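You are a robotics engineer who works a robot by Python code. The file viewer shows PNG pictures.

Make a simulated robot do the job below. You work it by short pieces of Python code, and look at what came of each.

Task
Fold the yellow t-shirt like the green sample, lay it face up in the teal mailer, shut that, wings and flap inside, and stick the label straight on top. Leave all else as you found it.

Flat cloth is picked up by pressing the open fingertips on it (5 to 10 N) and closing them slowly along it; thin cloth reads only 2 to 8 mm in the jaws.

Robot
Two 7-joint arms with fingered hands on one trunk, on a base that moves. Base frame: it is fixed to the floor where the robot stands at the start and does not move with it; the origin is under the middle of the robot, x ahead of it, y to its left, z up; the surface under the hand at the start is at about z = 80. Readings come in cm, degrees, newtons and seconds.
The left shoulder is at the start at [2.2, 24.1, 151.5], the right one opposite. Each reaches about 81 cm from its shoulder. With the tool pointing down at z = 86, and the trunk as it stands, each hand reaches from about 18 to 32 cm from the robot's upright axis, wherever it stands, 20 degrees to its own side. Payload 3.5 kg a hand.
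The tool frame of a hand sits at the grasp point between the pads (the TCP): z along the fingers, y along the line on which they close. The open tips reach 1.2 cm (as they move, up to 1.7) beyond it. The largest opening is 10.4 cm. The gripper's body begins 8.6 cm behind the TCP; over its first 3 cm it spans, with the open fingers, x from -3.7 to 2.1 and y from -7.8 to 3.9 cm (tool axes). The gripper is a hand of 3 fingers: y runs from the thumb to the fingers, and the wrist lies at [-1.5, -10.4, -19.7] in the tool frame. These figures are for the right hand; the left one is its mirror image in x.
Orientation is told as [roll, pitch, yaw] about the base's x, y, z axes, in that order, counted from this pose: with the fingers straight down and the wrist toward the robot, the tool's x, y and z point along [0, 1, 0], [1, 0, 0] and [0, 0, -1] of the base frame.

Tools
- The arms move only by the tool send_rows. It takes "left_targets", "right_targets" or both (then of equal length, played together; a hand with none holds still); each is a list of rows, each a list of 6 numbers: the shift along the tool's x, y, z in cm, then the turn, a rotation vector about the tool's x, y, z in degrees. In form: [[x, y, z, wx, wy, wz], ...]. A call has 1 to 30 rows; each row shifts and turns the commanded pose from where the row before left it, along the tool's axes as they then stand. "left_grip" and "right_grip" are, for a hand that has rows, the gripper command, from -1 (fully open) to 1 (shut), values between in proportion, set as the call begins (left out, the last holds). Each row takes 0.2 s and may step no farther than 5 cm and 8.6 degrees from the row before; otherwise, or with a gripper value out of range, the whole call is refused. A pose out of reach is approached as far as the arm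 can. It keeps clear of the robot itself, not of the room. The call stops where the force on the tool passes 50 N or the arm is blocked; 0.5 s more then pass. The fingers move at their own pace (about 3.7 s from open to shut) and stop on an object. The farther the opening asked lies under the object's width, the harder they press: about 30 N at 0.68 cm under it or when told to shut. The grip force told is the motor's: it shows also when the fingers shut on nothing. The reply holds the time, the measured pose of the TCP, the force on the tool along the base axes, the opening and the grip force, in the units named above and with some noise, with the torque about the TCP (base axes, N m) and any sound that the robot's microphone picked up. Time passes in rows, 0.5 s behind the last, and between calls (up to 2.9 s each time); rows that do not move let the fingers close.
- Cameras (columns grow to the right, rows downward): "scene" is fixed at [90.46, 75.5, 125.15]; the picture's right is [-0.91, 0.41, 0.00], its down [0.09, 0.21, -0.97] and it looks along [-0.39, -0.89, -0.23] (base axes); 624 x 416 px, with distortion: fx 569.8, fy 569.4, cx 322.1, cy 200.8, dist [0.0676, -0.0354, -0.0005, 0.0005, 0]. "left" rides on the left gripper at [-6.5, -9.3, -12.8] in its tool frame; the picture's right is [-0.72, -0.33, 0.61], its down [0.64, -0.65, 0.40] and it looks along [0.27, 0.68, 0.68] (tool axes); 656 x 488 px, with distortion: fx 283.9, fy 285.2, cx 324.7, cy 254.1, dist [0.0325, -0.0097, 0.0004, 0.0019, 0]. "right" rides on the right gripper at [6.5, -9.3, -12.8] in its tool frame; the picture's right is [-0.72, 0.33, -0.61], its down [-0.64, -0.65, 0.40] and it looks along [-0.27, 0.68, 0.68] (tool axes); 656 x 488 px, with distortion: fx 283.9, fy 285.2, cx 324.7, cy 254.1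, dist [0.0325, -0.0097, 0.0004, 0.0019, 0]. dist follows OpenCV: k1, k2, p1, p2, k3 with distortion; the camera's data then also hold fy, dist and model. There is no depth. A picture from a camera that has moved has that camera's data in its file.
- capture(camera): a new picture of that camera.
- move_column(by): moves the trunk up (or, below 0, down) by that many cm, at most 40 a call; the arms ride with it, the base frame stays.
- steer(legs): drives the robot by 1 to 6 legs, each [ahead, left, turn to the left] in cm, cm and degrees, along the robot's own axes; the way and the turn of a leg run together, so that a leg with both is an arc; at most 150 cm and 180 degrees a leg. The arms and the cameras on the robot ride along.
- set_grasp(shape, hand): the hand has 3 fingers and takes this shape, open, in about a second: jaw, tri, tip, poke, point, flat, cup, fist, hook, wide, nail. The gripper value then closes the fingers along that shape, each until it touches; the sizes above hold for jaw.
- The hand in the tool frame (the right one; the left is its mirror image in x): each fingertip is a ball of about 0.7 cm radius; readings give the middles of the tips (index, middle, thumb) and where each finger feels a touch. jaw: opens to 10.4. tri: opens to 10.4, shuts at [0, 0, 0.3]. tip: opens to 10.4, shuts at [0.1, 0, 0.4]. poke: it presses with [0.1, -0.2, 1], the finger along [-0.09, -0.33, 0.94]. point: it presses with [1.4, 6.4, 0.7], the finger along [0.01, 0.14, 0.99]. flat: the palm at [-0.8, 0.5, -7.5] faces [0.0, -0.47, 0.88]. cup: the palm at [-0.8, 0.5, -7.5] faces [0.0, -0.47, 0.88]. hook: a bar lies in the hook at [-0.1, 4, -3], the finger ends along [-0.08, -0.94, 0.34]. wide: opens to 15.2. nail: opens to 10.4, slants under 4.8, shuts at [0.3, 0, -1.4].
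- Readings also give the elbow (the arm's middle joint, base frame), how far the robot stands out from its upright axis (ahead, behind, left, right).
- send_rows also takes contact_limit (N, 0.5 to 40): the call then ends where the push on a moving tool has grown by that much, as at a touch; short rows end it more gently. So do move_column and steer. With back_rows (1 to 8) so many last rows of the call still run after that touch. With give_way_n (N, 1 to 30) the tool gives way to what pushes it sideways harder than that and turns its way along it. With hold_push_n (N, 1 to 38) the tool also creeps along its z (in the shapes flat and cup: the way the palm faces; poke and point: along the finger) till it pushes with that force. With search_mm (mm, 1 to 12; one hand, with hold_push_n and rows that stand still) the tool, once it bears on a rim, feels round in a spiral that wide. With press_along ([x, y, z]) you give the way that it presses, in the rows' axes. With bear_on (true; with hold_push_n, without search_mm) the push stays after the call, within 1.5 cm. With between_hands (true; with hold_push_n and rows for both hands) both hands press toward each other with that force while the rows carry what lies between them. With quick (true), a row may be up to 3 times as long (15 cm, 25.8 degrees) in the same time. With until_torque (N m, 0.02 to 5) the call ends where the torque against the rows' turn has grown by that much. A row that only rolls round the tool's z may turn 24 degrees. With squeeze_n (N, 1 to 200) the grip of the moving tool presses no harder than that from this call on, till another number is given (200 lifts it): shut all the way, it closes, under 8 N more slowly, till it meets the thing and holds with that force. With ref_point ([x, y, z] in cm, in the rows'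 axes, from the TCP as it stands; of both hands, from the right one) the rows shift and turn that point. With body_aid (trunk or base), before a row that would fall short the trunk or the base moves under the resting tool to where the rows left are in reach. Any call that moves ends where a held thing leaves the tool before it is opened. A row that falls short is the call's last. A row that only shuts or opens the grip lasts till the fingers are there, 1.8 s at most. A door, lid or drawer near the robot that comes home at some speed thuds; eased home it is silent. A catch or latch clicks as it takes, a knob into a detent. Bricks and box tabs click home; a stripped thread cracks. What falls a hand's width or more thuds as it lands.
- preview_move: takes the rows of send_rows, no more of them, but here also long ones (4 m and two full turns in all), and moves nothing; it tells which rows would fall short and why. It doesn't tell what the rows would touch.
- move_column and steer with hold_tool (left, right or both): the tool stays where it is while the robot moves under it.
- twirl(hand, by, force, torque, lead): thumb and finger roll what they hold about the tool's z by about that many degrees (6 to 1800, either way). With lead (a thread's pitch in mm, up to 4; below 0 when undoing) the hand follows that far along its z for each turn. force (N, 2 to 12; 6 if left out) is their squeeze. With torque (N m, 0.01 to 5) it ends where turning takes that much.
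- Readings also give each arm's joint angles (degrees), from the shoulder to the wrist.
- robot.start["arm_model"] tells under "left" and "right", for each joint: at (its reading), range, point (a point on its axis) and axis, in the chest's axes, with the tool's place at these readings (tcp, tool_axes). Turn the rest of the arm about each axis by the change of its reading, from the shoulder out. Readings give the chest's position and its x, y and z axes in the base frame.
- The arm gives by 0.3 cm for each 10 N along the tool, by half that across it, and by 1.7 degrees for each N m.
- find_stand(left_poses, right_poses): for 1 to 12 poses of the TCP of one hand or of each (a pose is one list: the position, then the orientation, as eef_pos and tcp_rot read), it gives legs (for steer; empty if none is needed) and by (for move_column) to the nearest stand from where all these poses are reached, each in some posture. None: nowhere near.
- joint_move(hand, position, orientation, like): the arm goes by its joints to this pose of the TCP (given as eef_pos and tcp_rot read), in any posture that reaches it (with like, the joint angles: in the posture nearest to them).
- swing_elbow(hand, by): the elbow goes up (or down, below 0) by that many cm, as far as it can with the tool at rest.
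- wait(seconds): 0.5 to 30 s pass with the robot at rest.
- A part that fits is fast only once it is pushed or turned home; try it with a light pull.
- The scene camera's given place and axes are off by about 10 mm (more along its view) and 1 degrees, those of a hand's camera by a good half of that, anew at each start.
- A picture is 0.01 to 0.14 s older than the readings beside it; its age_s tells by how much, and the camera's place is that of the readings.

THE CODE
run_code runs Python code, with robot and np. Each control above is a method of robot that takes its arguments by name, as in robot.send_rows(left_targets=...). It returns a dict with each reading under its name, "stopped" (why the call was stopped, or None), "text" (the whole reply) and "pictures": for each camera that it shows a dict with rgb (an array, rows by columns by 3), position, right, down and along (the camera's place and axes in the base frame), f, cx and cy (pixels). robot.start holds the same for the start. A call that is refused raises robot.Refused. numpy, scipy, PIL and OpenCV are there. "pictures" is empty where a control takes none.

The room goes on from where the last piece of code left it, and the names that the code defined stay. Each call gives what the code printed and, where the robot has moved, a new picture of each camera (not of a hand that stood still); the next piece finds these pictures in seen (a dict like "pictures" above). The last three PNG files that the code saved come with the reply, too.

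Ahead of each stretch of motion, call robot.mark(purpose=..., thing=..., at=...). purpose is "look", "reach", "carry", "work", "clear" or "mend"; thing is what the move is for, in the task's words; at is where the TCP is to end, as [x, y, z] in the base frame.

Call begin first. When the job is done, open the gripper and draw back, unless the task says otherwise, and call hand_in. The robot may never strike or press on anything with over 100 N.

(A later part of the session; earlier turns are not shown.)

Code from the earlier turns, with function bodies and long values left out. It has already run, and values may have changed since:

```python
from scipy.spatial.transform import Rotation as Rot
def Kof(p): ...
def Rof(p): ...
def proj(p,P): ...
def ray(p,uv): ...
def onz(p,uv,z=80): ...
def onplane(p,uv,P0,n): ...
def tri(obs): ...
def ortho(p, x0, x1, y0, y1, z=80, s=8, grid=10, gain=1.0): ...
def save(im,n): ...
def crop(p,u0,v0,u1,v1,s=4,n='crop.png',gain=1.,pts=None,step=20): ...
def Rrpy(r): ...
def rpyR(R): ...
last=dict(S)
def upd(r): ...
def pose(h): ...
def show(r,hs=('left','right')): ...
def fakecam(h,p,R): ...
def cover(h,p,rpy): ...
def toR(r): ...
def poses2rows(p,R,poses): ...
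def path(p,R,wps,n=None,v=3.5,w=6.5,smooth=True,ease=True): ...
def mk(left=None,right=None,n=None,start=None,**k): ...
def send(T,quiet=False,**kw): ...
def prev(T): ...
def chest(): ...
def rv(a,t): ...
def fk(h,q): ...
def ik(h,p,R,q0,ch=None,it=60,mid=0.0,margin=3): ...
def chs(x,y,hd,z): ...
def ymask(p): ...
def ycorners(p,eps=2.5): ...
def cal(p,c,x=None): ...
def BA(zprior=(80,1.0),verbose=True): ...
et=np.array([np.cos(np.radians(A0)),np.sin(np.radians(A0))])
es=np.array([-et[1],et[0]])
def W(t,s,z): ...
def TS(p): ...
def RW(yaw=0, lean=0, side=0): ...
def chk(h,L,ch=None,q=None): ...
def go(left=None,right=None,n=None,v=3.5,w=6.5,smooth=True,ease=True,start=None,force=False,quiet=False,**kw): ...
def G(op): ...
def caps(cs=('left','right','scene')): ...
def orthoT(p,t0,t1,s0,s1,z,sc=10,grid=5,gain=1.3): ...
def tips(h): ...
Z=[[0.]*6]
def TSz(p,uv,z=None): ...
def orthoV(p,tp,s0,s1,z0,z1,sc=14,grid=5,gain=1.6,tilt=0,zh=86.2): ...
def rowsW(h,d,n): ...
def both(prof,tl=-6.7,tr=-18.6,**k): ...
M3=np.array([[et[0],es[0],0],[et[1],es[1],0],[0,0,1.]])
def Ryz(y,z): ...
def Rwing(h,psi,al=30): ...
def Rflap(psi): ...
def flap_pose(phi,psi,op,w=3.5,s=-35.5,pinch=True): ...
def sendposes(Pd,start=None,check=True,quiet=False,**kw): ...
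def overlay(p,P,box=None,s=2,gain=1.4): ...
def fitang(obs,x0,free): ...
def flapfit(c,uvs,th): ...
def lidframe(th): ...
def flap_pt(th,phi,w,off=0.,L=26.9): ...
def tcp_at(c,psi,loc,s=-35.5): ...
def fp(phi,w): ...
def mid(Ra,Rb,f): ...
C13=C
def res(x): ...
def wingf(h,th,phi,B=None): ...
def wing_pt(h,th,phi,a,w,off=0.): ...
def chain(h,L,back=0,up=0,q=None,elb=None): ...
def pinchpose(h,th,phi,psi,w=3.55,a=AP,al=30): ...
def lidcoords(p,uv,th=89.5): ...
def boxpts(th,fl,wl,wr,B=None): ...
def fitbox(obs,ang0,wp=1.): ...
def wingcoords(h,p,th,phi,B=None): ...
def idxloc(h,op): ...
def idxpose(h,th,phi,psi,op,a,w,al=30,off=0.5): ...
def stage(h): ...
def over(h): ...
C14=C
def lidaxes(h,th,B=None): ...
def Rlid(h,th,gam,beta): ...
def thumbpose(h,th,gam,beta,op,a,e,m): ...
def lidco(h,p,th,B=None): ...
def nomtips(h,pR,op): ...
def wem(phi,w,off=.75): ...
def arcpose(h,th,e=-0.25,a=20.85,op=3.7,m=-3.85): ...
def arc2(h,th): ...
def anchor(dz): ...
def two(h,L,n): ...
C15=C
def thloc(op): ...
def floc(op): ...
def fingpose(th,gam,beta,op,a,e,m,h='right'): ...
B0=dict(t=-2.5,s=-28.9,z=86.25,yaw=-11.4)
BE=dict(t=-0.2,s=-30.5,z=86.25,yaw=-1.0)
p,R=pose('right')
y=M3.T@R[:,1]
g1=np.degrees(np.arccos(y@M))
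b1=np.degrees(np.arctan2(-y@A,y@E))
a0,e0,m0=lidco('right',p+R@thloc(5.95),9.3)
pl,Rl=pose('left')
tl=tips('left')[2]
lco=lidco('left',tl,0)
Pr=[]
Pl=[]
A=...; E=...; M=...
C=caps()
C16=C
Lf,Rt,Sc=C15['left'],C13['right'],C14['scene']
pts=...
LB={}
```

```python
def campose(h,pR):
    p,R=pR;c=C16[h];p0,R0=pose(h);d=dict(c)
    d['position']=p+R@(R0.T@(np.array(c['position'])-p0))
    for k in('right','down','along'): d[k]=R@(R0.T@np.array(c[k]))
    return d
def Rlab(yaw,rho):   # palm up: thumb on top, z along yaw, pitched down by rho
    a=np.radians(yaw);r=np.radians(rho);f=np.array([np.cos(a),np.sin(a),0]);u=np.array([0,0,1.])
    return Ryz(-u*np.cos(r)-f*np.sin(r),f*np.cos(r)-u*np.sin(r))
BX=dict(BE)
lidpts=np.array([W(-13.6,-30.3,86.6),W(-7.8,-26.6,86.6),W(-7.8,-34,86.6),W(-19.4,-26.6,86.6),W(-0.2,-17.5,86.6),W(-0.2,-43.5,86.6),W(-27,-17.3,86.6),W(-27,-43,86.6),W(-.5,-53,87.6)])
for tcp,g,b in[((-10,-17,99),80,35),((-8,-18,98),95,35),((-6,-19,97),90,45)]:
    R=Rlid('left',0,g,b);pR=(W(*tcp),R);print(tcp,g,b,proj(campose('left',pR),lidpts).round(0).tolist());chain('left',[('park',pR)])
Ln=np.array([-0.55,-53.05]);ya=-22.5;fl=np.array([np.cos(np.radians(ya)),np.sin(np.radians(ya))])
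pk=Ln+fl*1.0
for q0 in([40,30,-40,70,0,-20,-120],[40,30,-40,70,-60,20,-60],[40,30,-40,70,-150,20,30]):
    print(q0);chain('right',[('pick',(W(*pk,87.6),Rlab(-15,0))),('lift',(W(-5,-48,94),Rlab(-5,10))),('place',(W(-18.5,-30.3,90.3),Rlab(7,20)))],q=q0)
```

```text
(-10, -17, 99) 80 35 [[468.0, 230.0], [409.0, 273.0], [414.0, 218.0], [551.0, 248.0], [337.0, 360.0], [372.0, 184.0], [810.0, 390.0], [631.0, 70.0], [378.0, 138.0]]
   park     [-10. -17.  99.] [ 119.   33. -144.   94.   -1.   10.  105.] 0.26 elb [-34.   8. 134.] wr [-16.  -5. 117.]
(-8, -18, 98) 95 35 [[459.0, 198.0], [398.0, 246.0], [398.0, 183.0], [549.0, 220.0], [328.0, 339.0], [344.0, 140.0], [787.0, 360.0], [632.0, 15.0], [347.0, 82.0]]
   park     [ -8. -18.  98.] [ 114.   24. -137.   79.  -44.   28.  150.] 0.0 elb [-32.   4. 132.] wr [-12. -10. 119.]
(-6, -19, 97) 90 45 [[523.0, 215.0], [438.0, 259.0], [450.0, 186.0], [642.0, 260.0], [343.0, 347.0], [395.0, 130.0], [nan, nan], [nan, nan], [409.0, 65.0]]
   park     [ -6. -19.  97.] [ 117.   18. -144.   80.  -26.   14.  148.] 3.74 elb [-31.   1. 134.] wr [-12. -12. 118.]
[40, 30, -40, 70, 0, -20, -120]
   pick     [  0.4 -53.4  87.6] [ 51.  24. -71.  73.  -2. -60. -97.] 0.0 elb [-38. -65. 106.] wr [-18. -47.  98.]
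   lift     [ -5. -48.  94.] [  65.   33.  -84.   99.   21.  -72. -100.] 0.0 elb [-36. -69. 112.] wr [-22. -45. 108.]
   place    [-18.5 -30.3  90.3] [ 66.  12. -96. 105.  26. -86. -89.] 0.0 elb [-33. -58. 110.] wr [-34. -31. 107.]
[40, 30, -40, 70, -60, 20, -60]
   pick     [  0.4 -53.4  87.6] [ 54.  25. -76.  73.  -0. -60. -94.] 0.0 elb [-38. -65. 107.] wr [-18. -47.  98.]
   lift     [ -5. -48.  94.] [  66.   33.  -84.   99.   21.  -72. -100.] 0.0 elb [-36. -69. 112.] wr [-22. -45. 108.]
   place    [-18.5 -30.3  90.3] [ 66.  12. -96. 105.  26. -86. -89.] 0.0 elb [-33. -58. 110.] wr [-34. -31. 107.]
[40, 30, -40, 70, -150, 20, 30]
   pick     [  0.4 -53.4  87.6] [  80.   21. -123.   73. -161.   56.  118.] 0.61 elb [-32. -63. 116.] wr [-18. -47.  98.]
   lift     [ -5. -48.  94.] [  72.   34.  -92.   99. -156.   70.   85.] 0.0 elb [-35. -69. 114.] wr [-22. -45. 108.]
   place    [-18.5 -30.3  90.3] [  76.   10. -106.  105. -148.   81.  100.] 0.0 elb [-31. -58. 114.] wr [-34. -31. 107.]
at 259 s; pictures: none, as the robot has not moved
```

```python
BX=dict(BE);p,R=pose('right');o,A,E,M=lidaxes('right',7.7);y=M3.T@R[:,1]
g1=np.degrees(np.arccos(y@M));b1=np.degrees(np.arctan2(-y@A,y@E));af,ef,mf=lidco('right',p+R@floc(5.9),7.7);print(g1,b1,af,ef,mf)
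seq=[(7.7,1,6.35),(7.6,3,6.9),(7.3,6,7.45),(6.7,10,8.0),(5.8,14,8.2),(4.7,18,8.2),(3.6,21.5,8.2),(2.5,24,8.2),(1.6,25.5,8.2),(0.9,26,8.2)]
Pr=[fingpose(th,g1+dg,b1,op,af-.012*dg,ef,mf) for th,dg,op in seq]
for pr,x in zip(Pr,seq): print(lidco('right',nomtips('right',pr,x[2]),x[0])[2].round(1).tolist(),(TS(nomtips('right',pr,x[2]))[2,2]-86.15).round(1))
Rpark=Rlid('left',0,72,50);park=(W(-9,-17,98),Rpark);print(proj(campose('left',park),lidpts).round(0).tolist())
pl,Rl=pose('left')
Pl=[(pl,Rl)]*3+[(pl+np.r_[et*.3,.6],Rl)]+path(pl+np.r_[et*.3,.6],Rl,[(pl+np.r_[-et*1.5+es*2,5],mid(Rl,Rpark,.3)),park],n=6)
T={'left_targets':poses2rows(pl,Rl,Pl),'right_targets':poses2rows(p,R,Pr)}
print(np.linalg.norm(np.array(T['left_targets'])[:,:3],axis=1).round(1))
t=robot.preview_move(**T)['text'];print(t)
```

```text
64.20954529953099 48.805181091340266 21.35 8.08 0.77
[26.9, 3.5, -2.4] 1.3
[27.4, 3.1, -2.4] 1.4
[27.8, 2.7, -2.2] 1.5
[28.3, 2.2, -1.7] 1.7
[28.5, 2.0, -1.1] 1.9
[28.6, 1.9, -0.4] 2.0
[28.6, 1.9, 0.2] 2.1
[28.5, 1.9, 0.6] 1.9
[28.5, 1.9, 0.8] 1.7
[28.5, 1.9, 0.9] 1.5
[[538.0, 240.0], [453.0, 278.0], [476.0, 215.0], [649.0, 284.0], [356.0, 351.0], [438.0, 170.0], [nan, nan], [nan, nan], [459.0, 116.0]]
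[0.  0.  0.  0.7 3.3 3.4 3.9 4.3 4.3 3.8]
every row is in reach
left fingertips at the last pose, as now bent (base frame): [[62.2, -20.9, 98.4], [63.4, -19.6, 98.4], [59.2, -16.7, 96.9]]
right fingertips at the last pose, as now bent (base frame): [[45.5, -34.9, 87.2], [46.5, -36.3, 87.3], [39.7, -39.6, 87.5]]
at 259 s; pictures: scene
```

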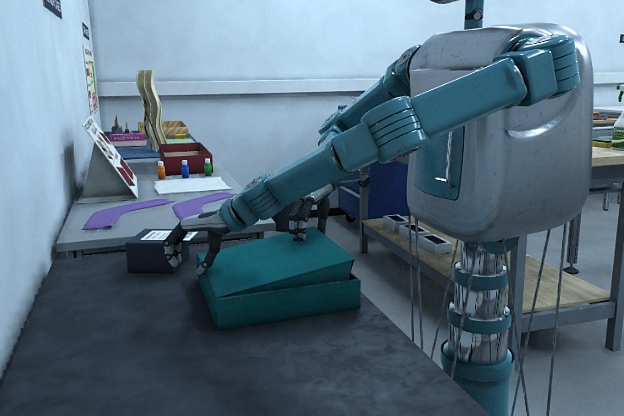

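```python
Rpark=Rlid('left',0,74,38);park=(W(-10.5,-16.5,98.5),Rpark);print(proj(campose('left',park),lidpts).round(0).tolist())
Pl=[(pl,Rl)]*3+[(pl+np.r_[et*.3,.6],Rl)]+path(pl+np.r_[et*.3,.6],Rl,[(pl+np.r_[-et*1.5+es*2,5],mid(Rl,Rpark,.3)),park],n=6)
T={'left_targets':poses2rows(pl,Rl,Pl),'right_targets':poses2rows(p,R,Pr)}
mx=np.linalg.norm(np.array(T['left_targets'])[:,:3],axis=1).max();print(mx)
t=robot.preview_move(**T)['text']
if 'every row is in reach' in t and mx<5:
    robot.mark(purpose='work',thing='lid of the teal mailer',at=[float(x) for x in Pr[-1][0]])
    r=send(T,right_grip=G(8.2))
    if not r['stopped']:
        r=send({'right_targets':rowsW('right',(0,0,-1.2),5)},contact_limit=8)
    print(TS(tips('right')).round(2))
else: print(t)
```

```text
[[480.0, 236.0], [418.0, 278.0], [428.0, 224.0], [565.0, 256.0], [340.0, 361.0], [390.0, 191.0], [nan, nan], [665.0, 74.0], [399.0, 146.0]]
4.618799378803461
t 261.5 stopped None
  left [59.43, -17.98, 98.58] [-0.5, -16.1, -58.8] F [-0.2, -0.5, 0.3] op 3.74 gf 0.0 q [115.7, 39.3, -141.2, 98.7, 34.6, 4.7, 65.8] elb [37.5, 12.3, 131.5]
  right [42.86, -37.45, 87.87] [0.7, 1.2, 34.1] F [-0.7, 0.7, -0.2] op 8.12 gf 0.0 q [60.7, 41.0, -86.7, 119.8, 32.8, -58.9, 46.8] elb [25.1, -70.2, 111.2]
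  > right_touch: [-, [-0.82, 4.81, 1.16], -]
  > left joints allow a turn about the tool's z of: [360.0, -170.0]
  > right joints allow a turn about the tool's z of: [70.0, -210.0]
t 262.8 stopped None
  right [42.88, -37.45, 87.0] [0.5, 0.8, 34.1] F [-1.5, -1.0, 8.9] op 8.12 gf 0.1 q [59.5, 40.8, -86.9, 118.7, 31.2, -57.8, 46.8] elb [24.8, -70.1, 110.8]
  > right_touch: [-, [-1.3, 4.85, 1.06], -]
  > right joints allow a turn about the tool's z of: [70.0, -210.0]
[[-21.58 -34.3   86.56]
 [-20.66 -35.67  86.64]
 [-28.65 -41.08  86.74]]
at 263 s; pictures: scene, right, left
```

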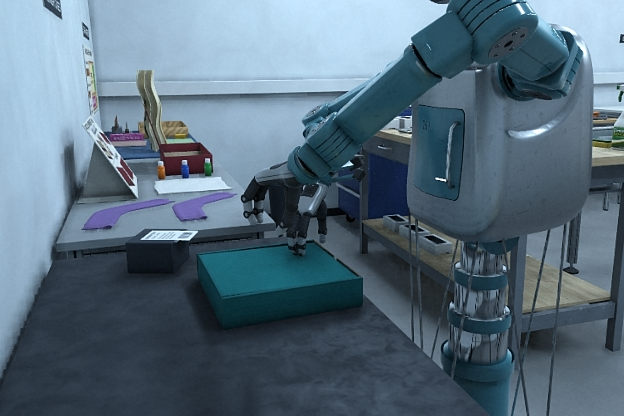

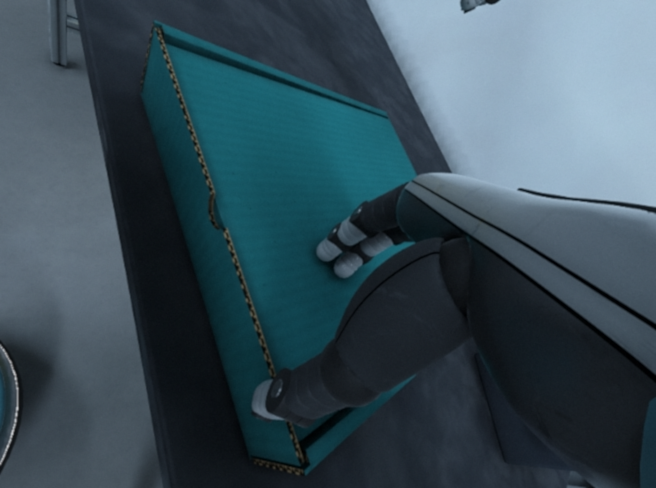

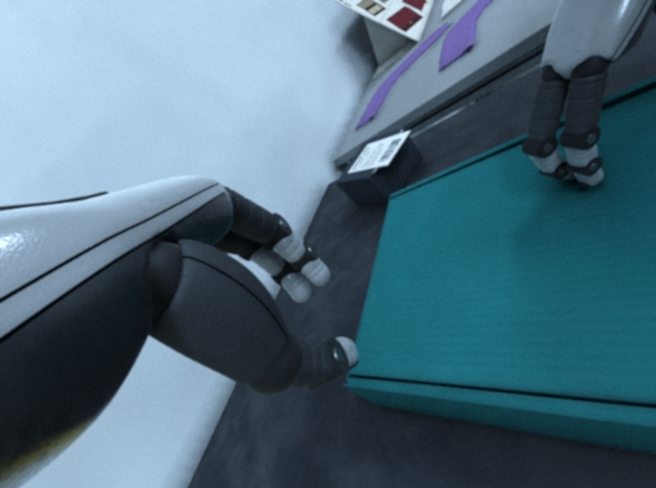

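```python
p,R=pose('right')
robot.mark(purpose='clear',thing='lid of the teal mailer',at=[float(x) for x in p+[0,0,2.5]])
r=send({'right_targets':rowsW('right',(0,0,2.7),3)})
C=caps();C17=C
crop(C['right'],110,0,480,488,2,'b.png',2.);crop(C['scene'],180,200,380,340,5,'c.png',1.8);crop(C['left'],320,60,656,460,3,'a.png',1.6);
```

```text
t 263.9 stopped None
  right [42.84, -37.5, 89.18] [0.7, 1.5, 34.0] F [0.0, 0.1, -0.6] op 8.19 gf 0.1 q [61.7, 41.3, -85.5, 121.3, 34.9, -60.8, 46.4] elb [25.2, -70.4, 111.7]
  > right joints allow a turn about the tool's z of: [120.0, -210.0]
at 264 s; pictures: scene, right, b.png, c.png, a.png
```

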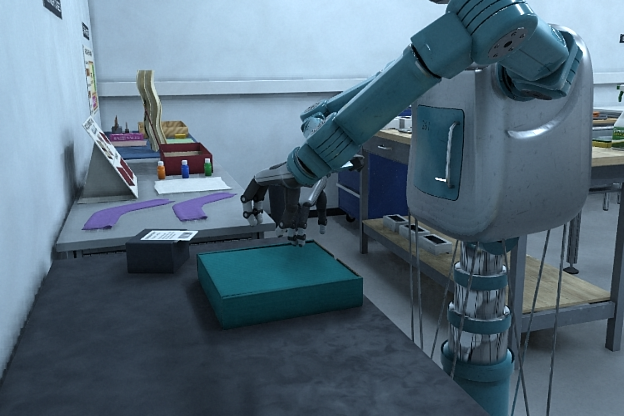

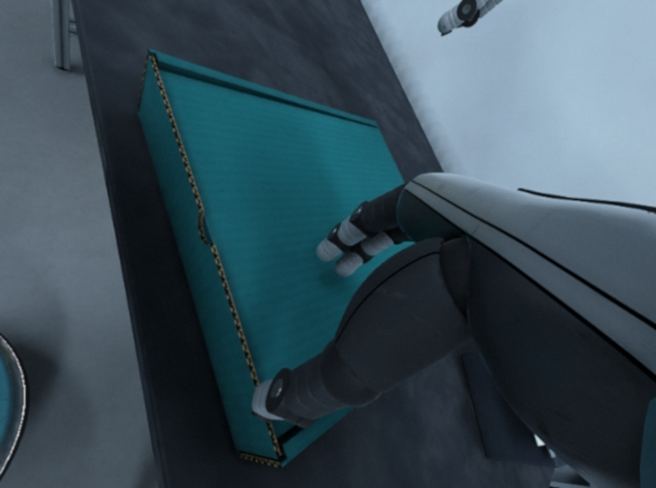

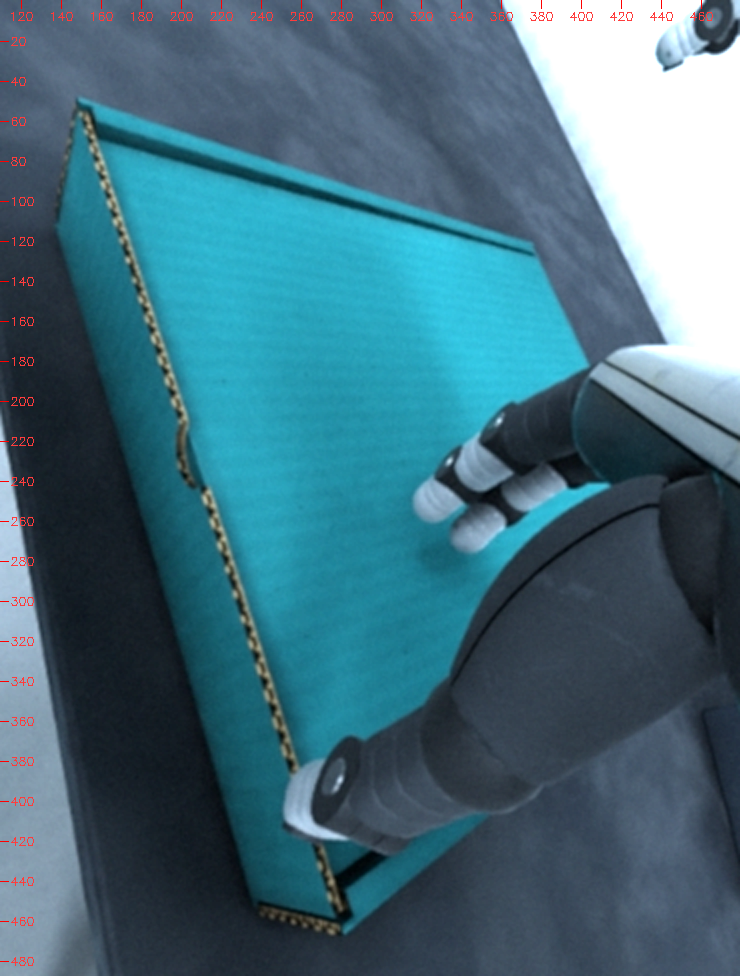

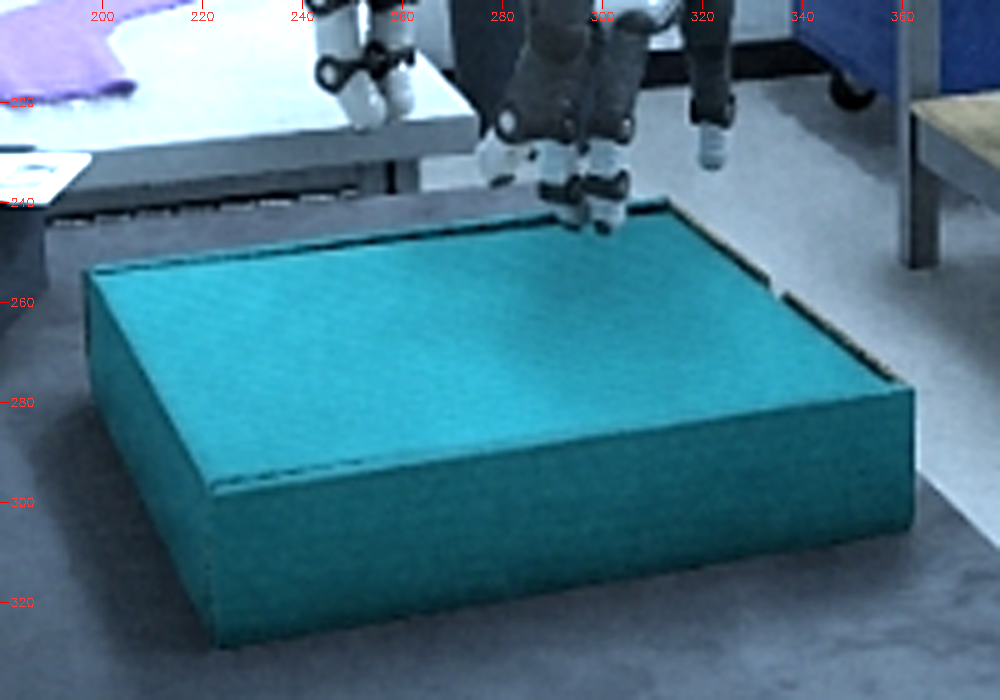

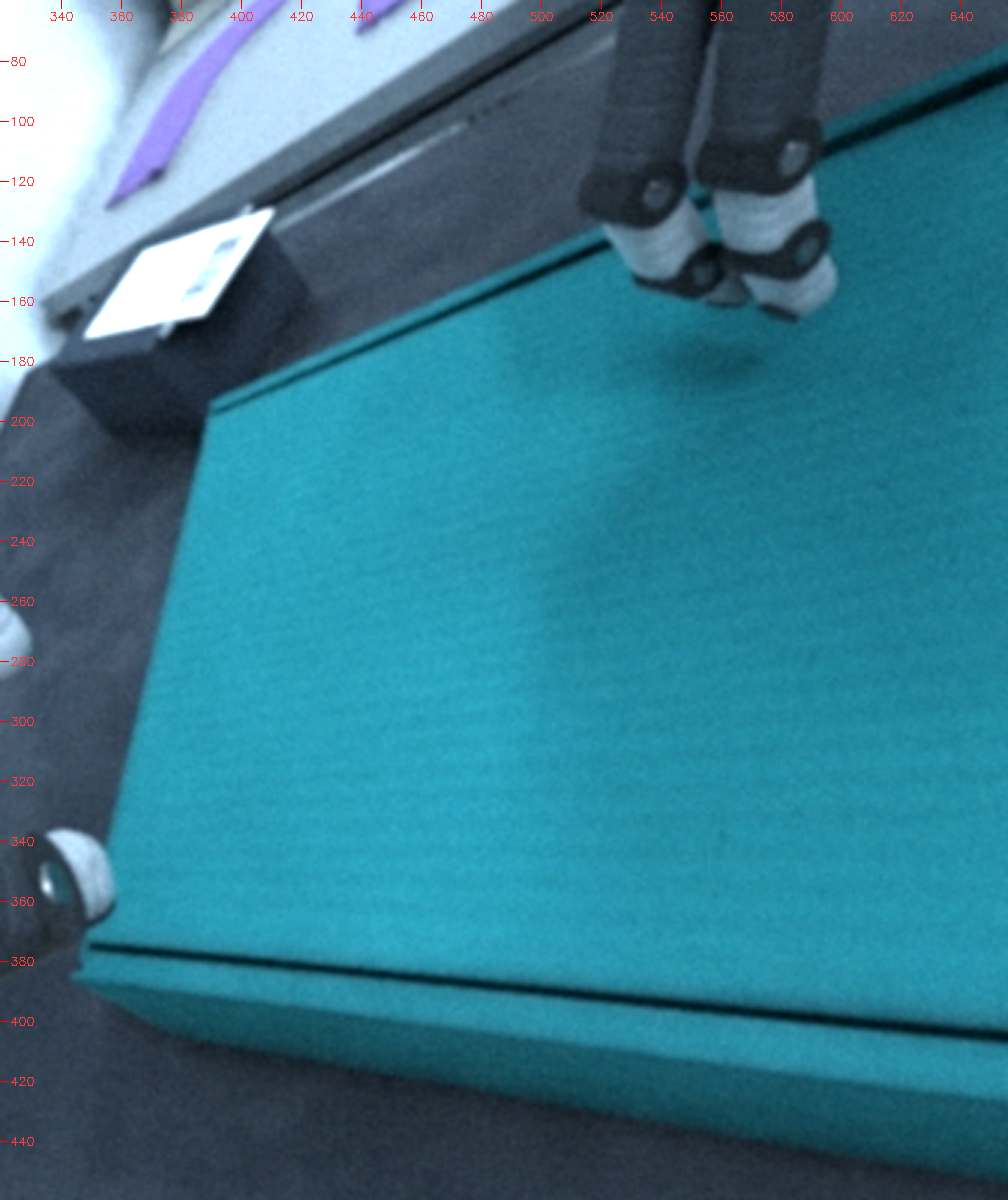

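```python
cor={'FL':[(C['right'],(148.5,48)),(C['scene'],(362.3,277))],'BL':[(C['right'],(376,121)),(C['left'],(345,385)),(C['scene'],(222,298))],
     'FR':[(C['right'],(281,467)),(C['scene'],(313.5,239.3))],'BR':[(C['left'],(390,193)),(C['scene'],(196.5,253))]}
K={}
for k,ob in cor.items():
    X,e=tri(ob);K[k]=TS(X);print(k,K[k].round(2),e)
for a,b in(('FL','BL'),('FR','BR')):
    d=K[b]-K[a];print(np.degrees(np.arctan2(d[1],d[0])).round(1),np.linalg.norm(d).round(1))
for a,b in(('FR','FL'),('BR','BL')):
    d=K[b]-K[a];print((np.degrees(np.arctan2(d[1],d[0]))-90).round(1),np.linalg.norm(d).round(1))
print(np.mean(list(K.values()),0))
save(np.hstack([orthoT(C['right'],-32,6,-48,-12,86.2,16),orthoT(C['left'],-32,6,-48,-12,86.2,16)]),'a.png')
for c,uvs in(('left',[(347.5,172),(369,142),(411.5,129.5),(389,163.5)]),): print(TSz(C[c],uvs,87.65))
crop(C['left'],330,115,430,195,10,'b.png',1.0);
```

```text
FL [-28.78 -16.83  86.29] [0.0, 0.0]
BL [ -1.58 -15.57  86.37] [0.16, 0.15, 0.01]
FR [-27.47 -44.84  86.23] [0.1, 0.1]
BR [-7.000e-02 -4.362e+01  8.627e+01] [0.05, 0.05]
2.7 27.2
2.6 27.4
2.7 28.0
3.1 28.1
[-14.47462649 -30.21528471  86.29182624]
[[11.7, -54.1], [8.5, -61.4], [-2.1, -56.4], [0.6, -49.4]]
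at 264 s; pictures: a.png, b.png
```

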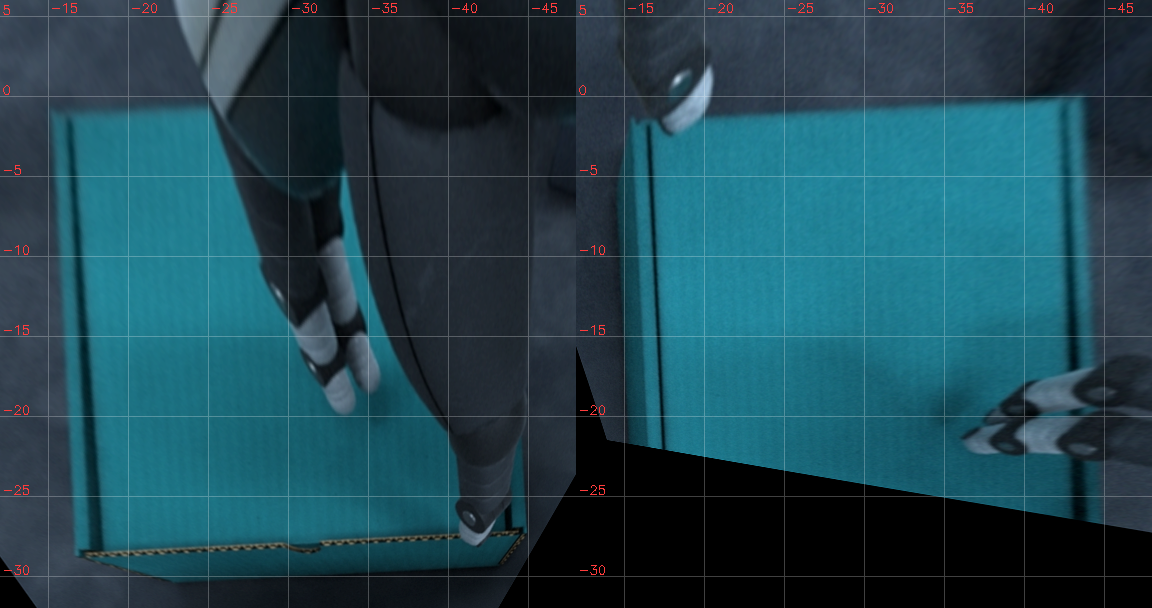

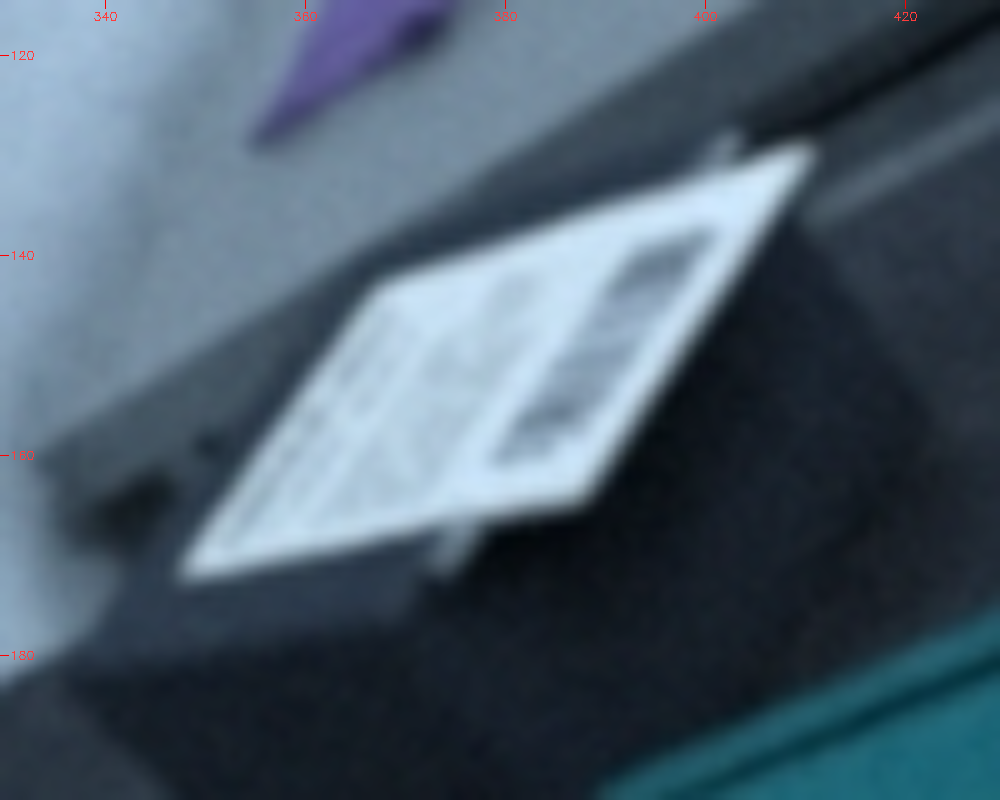

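```python
Ln=np.array([-0.6,-53.05]);ya=-22.7;fl=np.array([np.cos(np.radians(ya)),np.sin(np.radians(ya))])
YH=-13;fh=np.array([np.cos(np.radians(YH)),np.sin(np.radians(YH))])
pk=Ln+fl*0.9;ZL=87.65
Rp=Rlab(YH,0);pre=(W(*(pk-fh*3.2),ZL+.1),Rp)
q0=np.array(last['right_joint angles'],float);q1,e,_=ik('right',*pre,[55,25,-76,78,0,-60,-94]);print(q1.round(0),e)
c,Cx=chest();p0,R0=pose('right')
N=24;Pr=[]
from scipy.interpolate import PchipInterpolator
wp=np.array([TS(p0),[-22.5,-40.5,93.5],[-15,-47.5,95.5],[-8,-51.5,92],[-5,-52.2,88.6],TS(pre[0])]);sp=PchipInterpolator([0,.17,.45,.72,.9,1],wp)
for k in range(1,N+1):
    f=k/N;g=np.clip(f/.92,0,1);g=.25*(3*g*g-2*g**3)+.75*g
    pp,RR,pts,ax=fk('right',q0+(q1-q0)*g)
    Pr.append((W(*sp(f)),Cx@RR if g<1 else Rp))
rows=np.array(poses2rows(p0,R0,Pr));print(np.linalg.norm(rows[:,:3],axis=1).round(1),np.linalg.norm(rows[:,3:],axis=1).round(1))
hull=np.array([[x,y,z] for x in(-2.8,2.4) for y,z in((5.5,-4),(3.5,1),(-3.5,1),(-6,-5),(4,-9),(-7.8,-10))]+[[6.5,-9.3,-12.8],[-1.5,-10.4,-19.7]])
for p,R in Pr[1::2]:
    Hh=TS(p+hull@R.T);over=(Hh[:,1]>-45.5)&(Hh[:,0]>-30)
    print(TS(p).round(1),'min z',Hh[:,2].min().round(1),'over box',Hh[over,2].min().round(1) if over.any() else None,'cam',Hh[-2].round(0))
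print(robot.preview_move(right_targets=rows.tolist())['text'])
```

```text
[ 51.  29. -77.  84.  -2. -64. -92.] 0.0021322114359428003
[1.5 1.5 1.4 1.3 1.3 1.5 1.7 1.7 1.7 1.6 1.4 1.4 1.4 1.5 1.5 1.4 1.2 1.1
 1.1 1.1 1.  0.9 1.  1. ] [5.1 5.5 5.8 6.2 6.5 6.7 6.9 7.1 7.3 7.4 7.4 7.5 7.5 7.4 7.3 7.2 7.  6.8
 6.5 6.2 5.9 5.5 0.4 0. ]
[-23.9 -39.   91.7] min z 90.3 over box 90.3 cam [-36. -40. 104.]
[-22.6 -40.4  93.5] min z 91.6 over box 91.6 cam [-36. -41. 104.]
[-20.7 -42.3  94.4] min z 92.0 over box 92.0 cam [-35. -44. 104.]
[-18.3 -44.7  95.1] min z 92.1 over box 92.1 cam [-33. -46. 103.]
[-15.9 -46.8  95.5] min z 91.9 over box 91.9 cam [-31. -49. 103.]
[-13.6 -48.4  95.3] min z 91.3 over box 92.7 cam [-29. -51. 102.]
[-11.3 -49.9  94.3] min z 90.0 over box 90.4 cam [-27. -53. 101.]
[ -9.2 -51.   92.9] min z 88.0 over box 90.6 cam [-24. -55. 100.]
[ -7.4 -51.7  91.5] min z 86.0 over box 89.8 cam [-22. -56.  99.]
[ -6.1 -52.   89.7] min z 84.0 over box None cam [-20. -56.  98.]
[ -4.7 -52.3  88.4] min z 82.9 over box None cam [-19. -56.  98.]
[ -2.9 -52.7  87.8] min z 82.2 over box None cam [-17. -56.  97.]
every row is in reach
right fingertips at the last pose, as now bent (base frame): [[63.4, -55.2, 83.1], [64.0, -53.6, 83.1], [63.5, -54.5, 92.8]]
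at 264 s; pictures: scene
```

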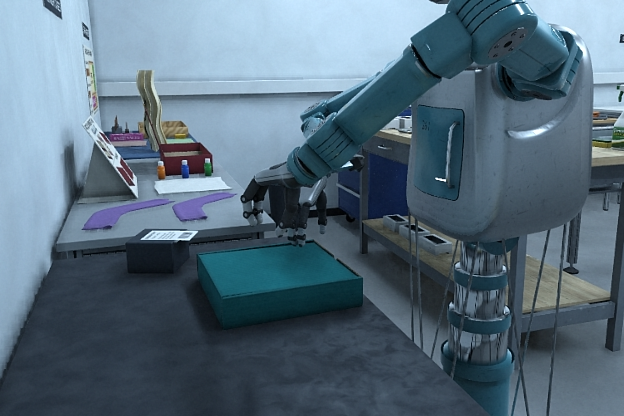

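```python
robot.mark(purpose='reach',thing='label',at=[float(x) for x in W(*pk,ZL)])
r=send({'right_targets':rows.tolist()},right_grip=G(3.0))
print(TS(tips('right')).round(2))
C=caps();C18=C
crop(C['right'],130,220,370,440,4,'b.png',1.);crop(C['scene'],115,200,255,300,7,'c.png',1.);crop(C['left'],330,90,470,200,7,'a.png',1.);
```

```text
t 269.1 stopped None
  right [63.19, -54.46, 87.9] [-167.5, 89.7, -6.9] F [4.4, -5.2, -3.9] op 2.83 gf 0.1 q [81.1, 24.3, -123.7, 84.0, 13.7, -61.4, -59.5] elb [32.7, -63.6, 116.6]
  > right joints allow a turn about the tool's z of: [150.0, -90.0]
[[ -2.88 -54.35  86.46]
 [ -2.5  -53.07  85.44]
 [ -2.36 -51.32  89.79]]
at 269 s; pictures: scene, right, b.png, c.png, a.png
```

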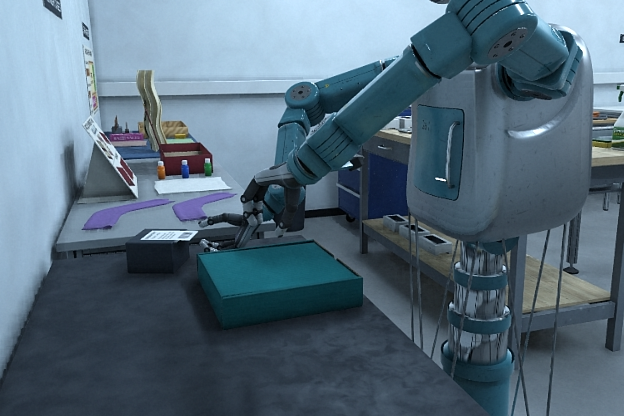

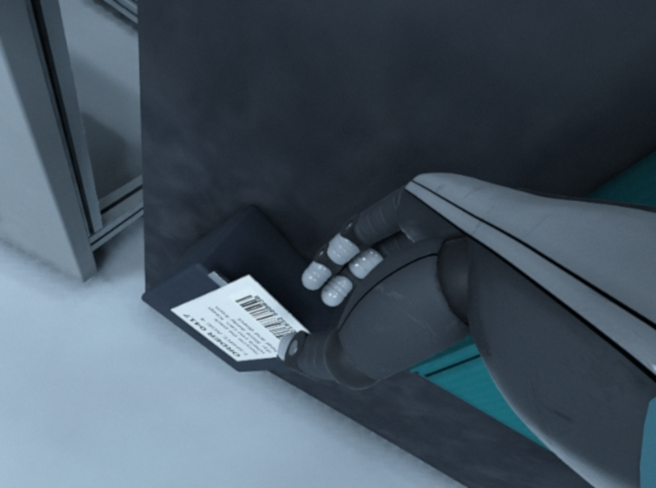

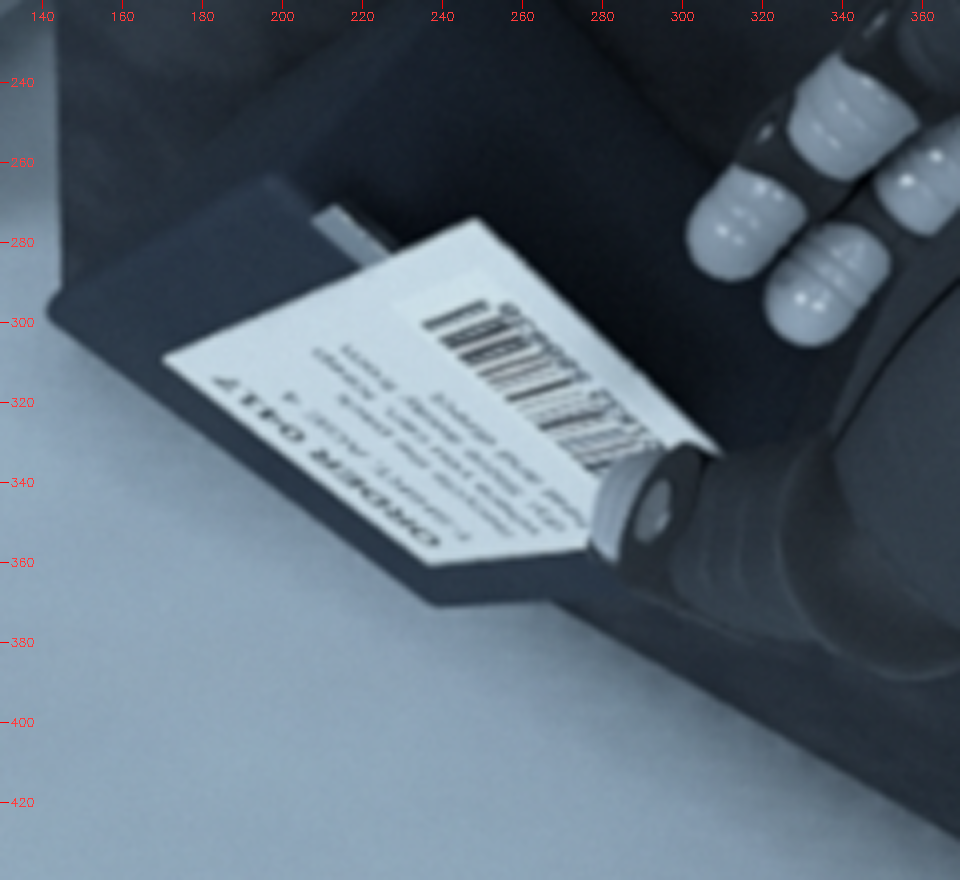

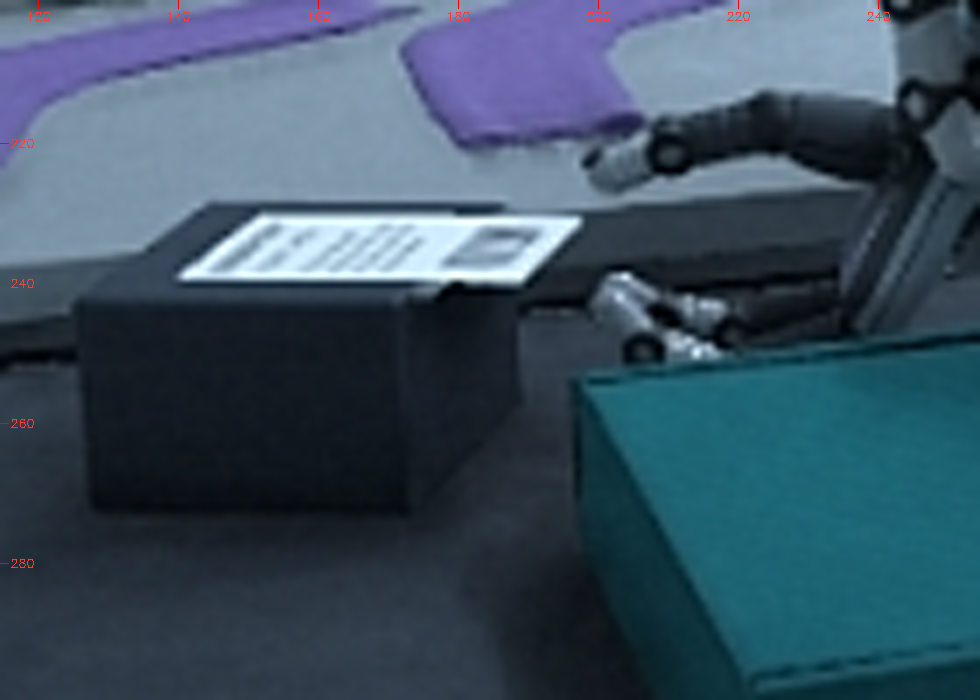

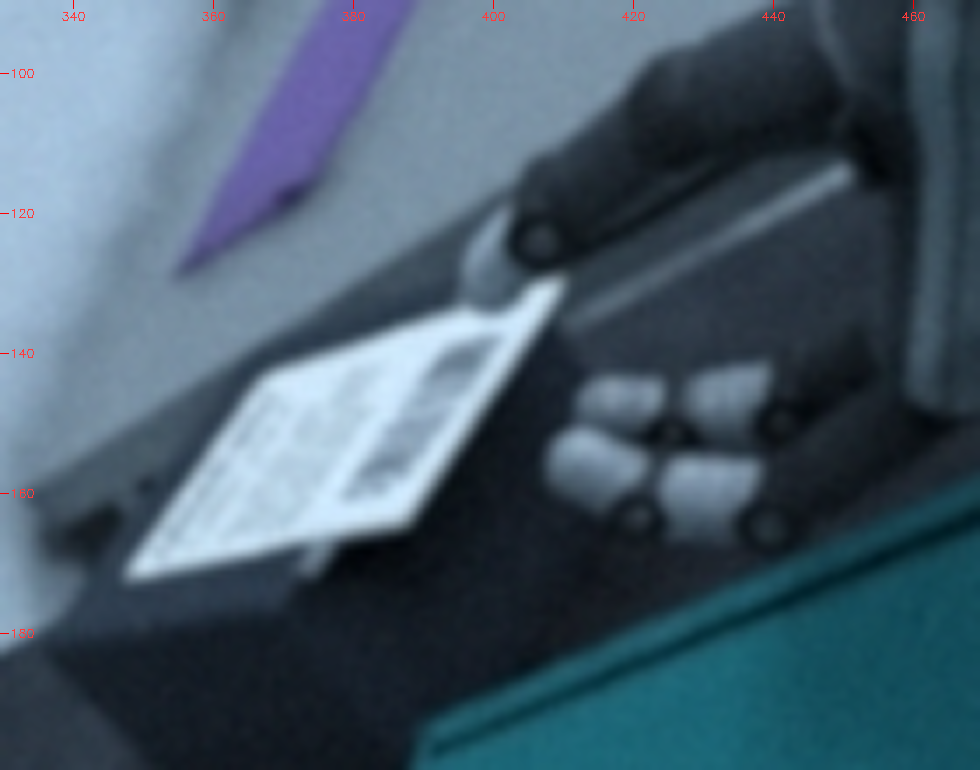

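```python
c,Cx=chest();pp,RR,pts,ax=fk('right',last['right_joint angles']);Rfk=Cx@RR
raw=robot.capture(camera='right')['pictures']['right']
Ac=np.array([raw['right'],raw['down'],raw['along']]).T;At=np.array([[-0.72,0.33,-0.61],[-0.64,-0.65,0.40],[-0.27,0.68,0.68]]).T
U,_,Vt=np.linalg.svd(Ac@At.T);Rcam=U@Vt
for nm,R in(('fk',Rfk),('cam',Rcam),('euler',pose('right')[1])): print(nm,Rot.from_matrix(Rp.T@R).as_rotvec(degrees=True).round(1))
print(TS(c+Cx@pp).round(2),TS(pose('right')[0]).round(2))
```

```text
fk [0.3 0.2 0.1]
cam [0.1 0.2 0.1]
euler [  1.9   0.5 -33.9]
[ -2.87 -52.62  87.92] [ -2.9  -52.59  87.9 ]
at 269 s; pictures: none, as the robot has not moved
```

```python
R0=np.array([[0,1,0],[1,0,0],[0,0,-1.]]).T
print(Rot.from_matrix(Rp.T@pose('right')[1]).as_rotvec(degrees=True).round(1),TS(tips('right')).round(2))
Rr=C18['right'];Lq=C18['left'];Sq=C18['scene']
pts={'farL':[(Rr,(237,361)),(Lq,(347.3,172)),(Sq,(139.7,239.4)),(C15['left'],(405,106.5))],'farR':[(Rr,(169.5,309)),(Lq,(367,142.8)),(Sq,(151.7,230)),(C13['right'],(472,375))],
 'nearR':[(Rr,(248.5,273.7)),(Lq,(410.7,129.3)),(Sq,(198,230.5))],'nearL':[(Lq,(388.3,164.5)),(Sq,(189.4,239.9)),(C13['right'],(357.7,452.3))],
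 'barR':[(Rr,(213,271)),(C13['right'],(465,479)),(C15['left'],(551,5.5))]}
for k,ob in pts.items():
    X,e=tri(ob);LB[k]=TS(X);print(k,TS(X).round(2),e)
for a,b in(('farL','farR'),('nearL','nearR'),('nearL','farL'),('nearR','farR')):
    d=LB[b]-LB[a];print(a,b,np.linalg.norm(d).round(2),np.degrees(np.arctan2(d[1],d[0])).round(1))
print(TSz(Rr,[(237,361),(169.5,309),(248.5,273.7),(309,332)],87.7))
```

```text
[0.3 0.2 0.1] [[ -2.67 -53.27  85.74]
 [ -2.24 -51.64  85.64]
 [ -2.6  -52.59  90.22]]
farL [ 11.55 -53.87  87.71] [0.2, 0.06, 0.16, 0.02]
farR [  8.74 -61.19  87.72] [0.29, 0.11, 0.17, 0.13]
nearR [ -1.98 -56.63  87.63] [0.3, 0.03, 0.28]
nearL [  0.93 -49.74  87.57] [0.18, 0.17, 0.1]
barR [ -0.09 -58.79  87.42] [0.22, 0.15, 0.11]
farL farR 7.84 -111.0
nearL nearR 7.48 -112.8
nearL farL 11.41 -21.3
nearR farR 11.65 -23.0
[[10.9, -53.8], [8.1, -60.9], [-2.6, -56.5], [-0.5, -51.4]]
at 269 s; pictures: none, as the robot has not moved
```

```python
Ln=np.array([-0.6,-53.15]);pk=Ln+fl*0.95
robot.mark(purpose='reach',thing='label',at=[float(x) for x in W(*pk,87.5)])
r=go(right=[(W(*pk,87.5),Rp)],n=4,quiet=True)
r=send({'right_targets':Z*8},right_grip=1,squeeze_n=12)
print(TS(tips('right')).round(2))
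C=caps()
crop(C['right'],130,220,370,440,4,'b.png',1.);crop(C['scene'],115,200,255,300,7,'c.png',1.);crop(C['left'],330,90,470,200,7,'a.png',1.);
```

```text
t 272.9 stopped None
  right [66.29, -55.76, 87.49] [-30.2, 89.8, 130.8] F [5.4, -6.1, -3.7] op 0.0 gf 11.8 q [80.5, 22.5, -123.1, 74.8, 15.9, -53.9, -62.7] elb [33.0, -62.7, 116.3]
  > left_mean force: [0.57, -1.25, -0.24]
  > right_mean force: [4.75, -5.49, -4.09]
  > right_touch: [[0.64, 0.03, 0.46], [-1.18, 0.12, 0.32], [0.07, 0.04, 0.27]]
  > right joints allow a turn about the tool's z of: [60.0, -70.0]
[[  0.62 -54.32  87.02]
 [  0.91 -52.59  86.87]
 [  0.6  -53.65  88.  ]]
at 273 s; pictures: scene, right, b.png, c.png, a.png
```

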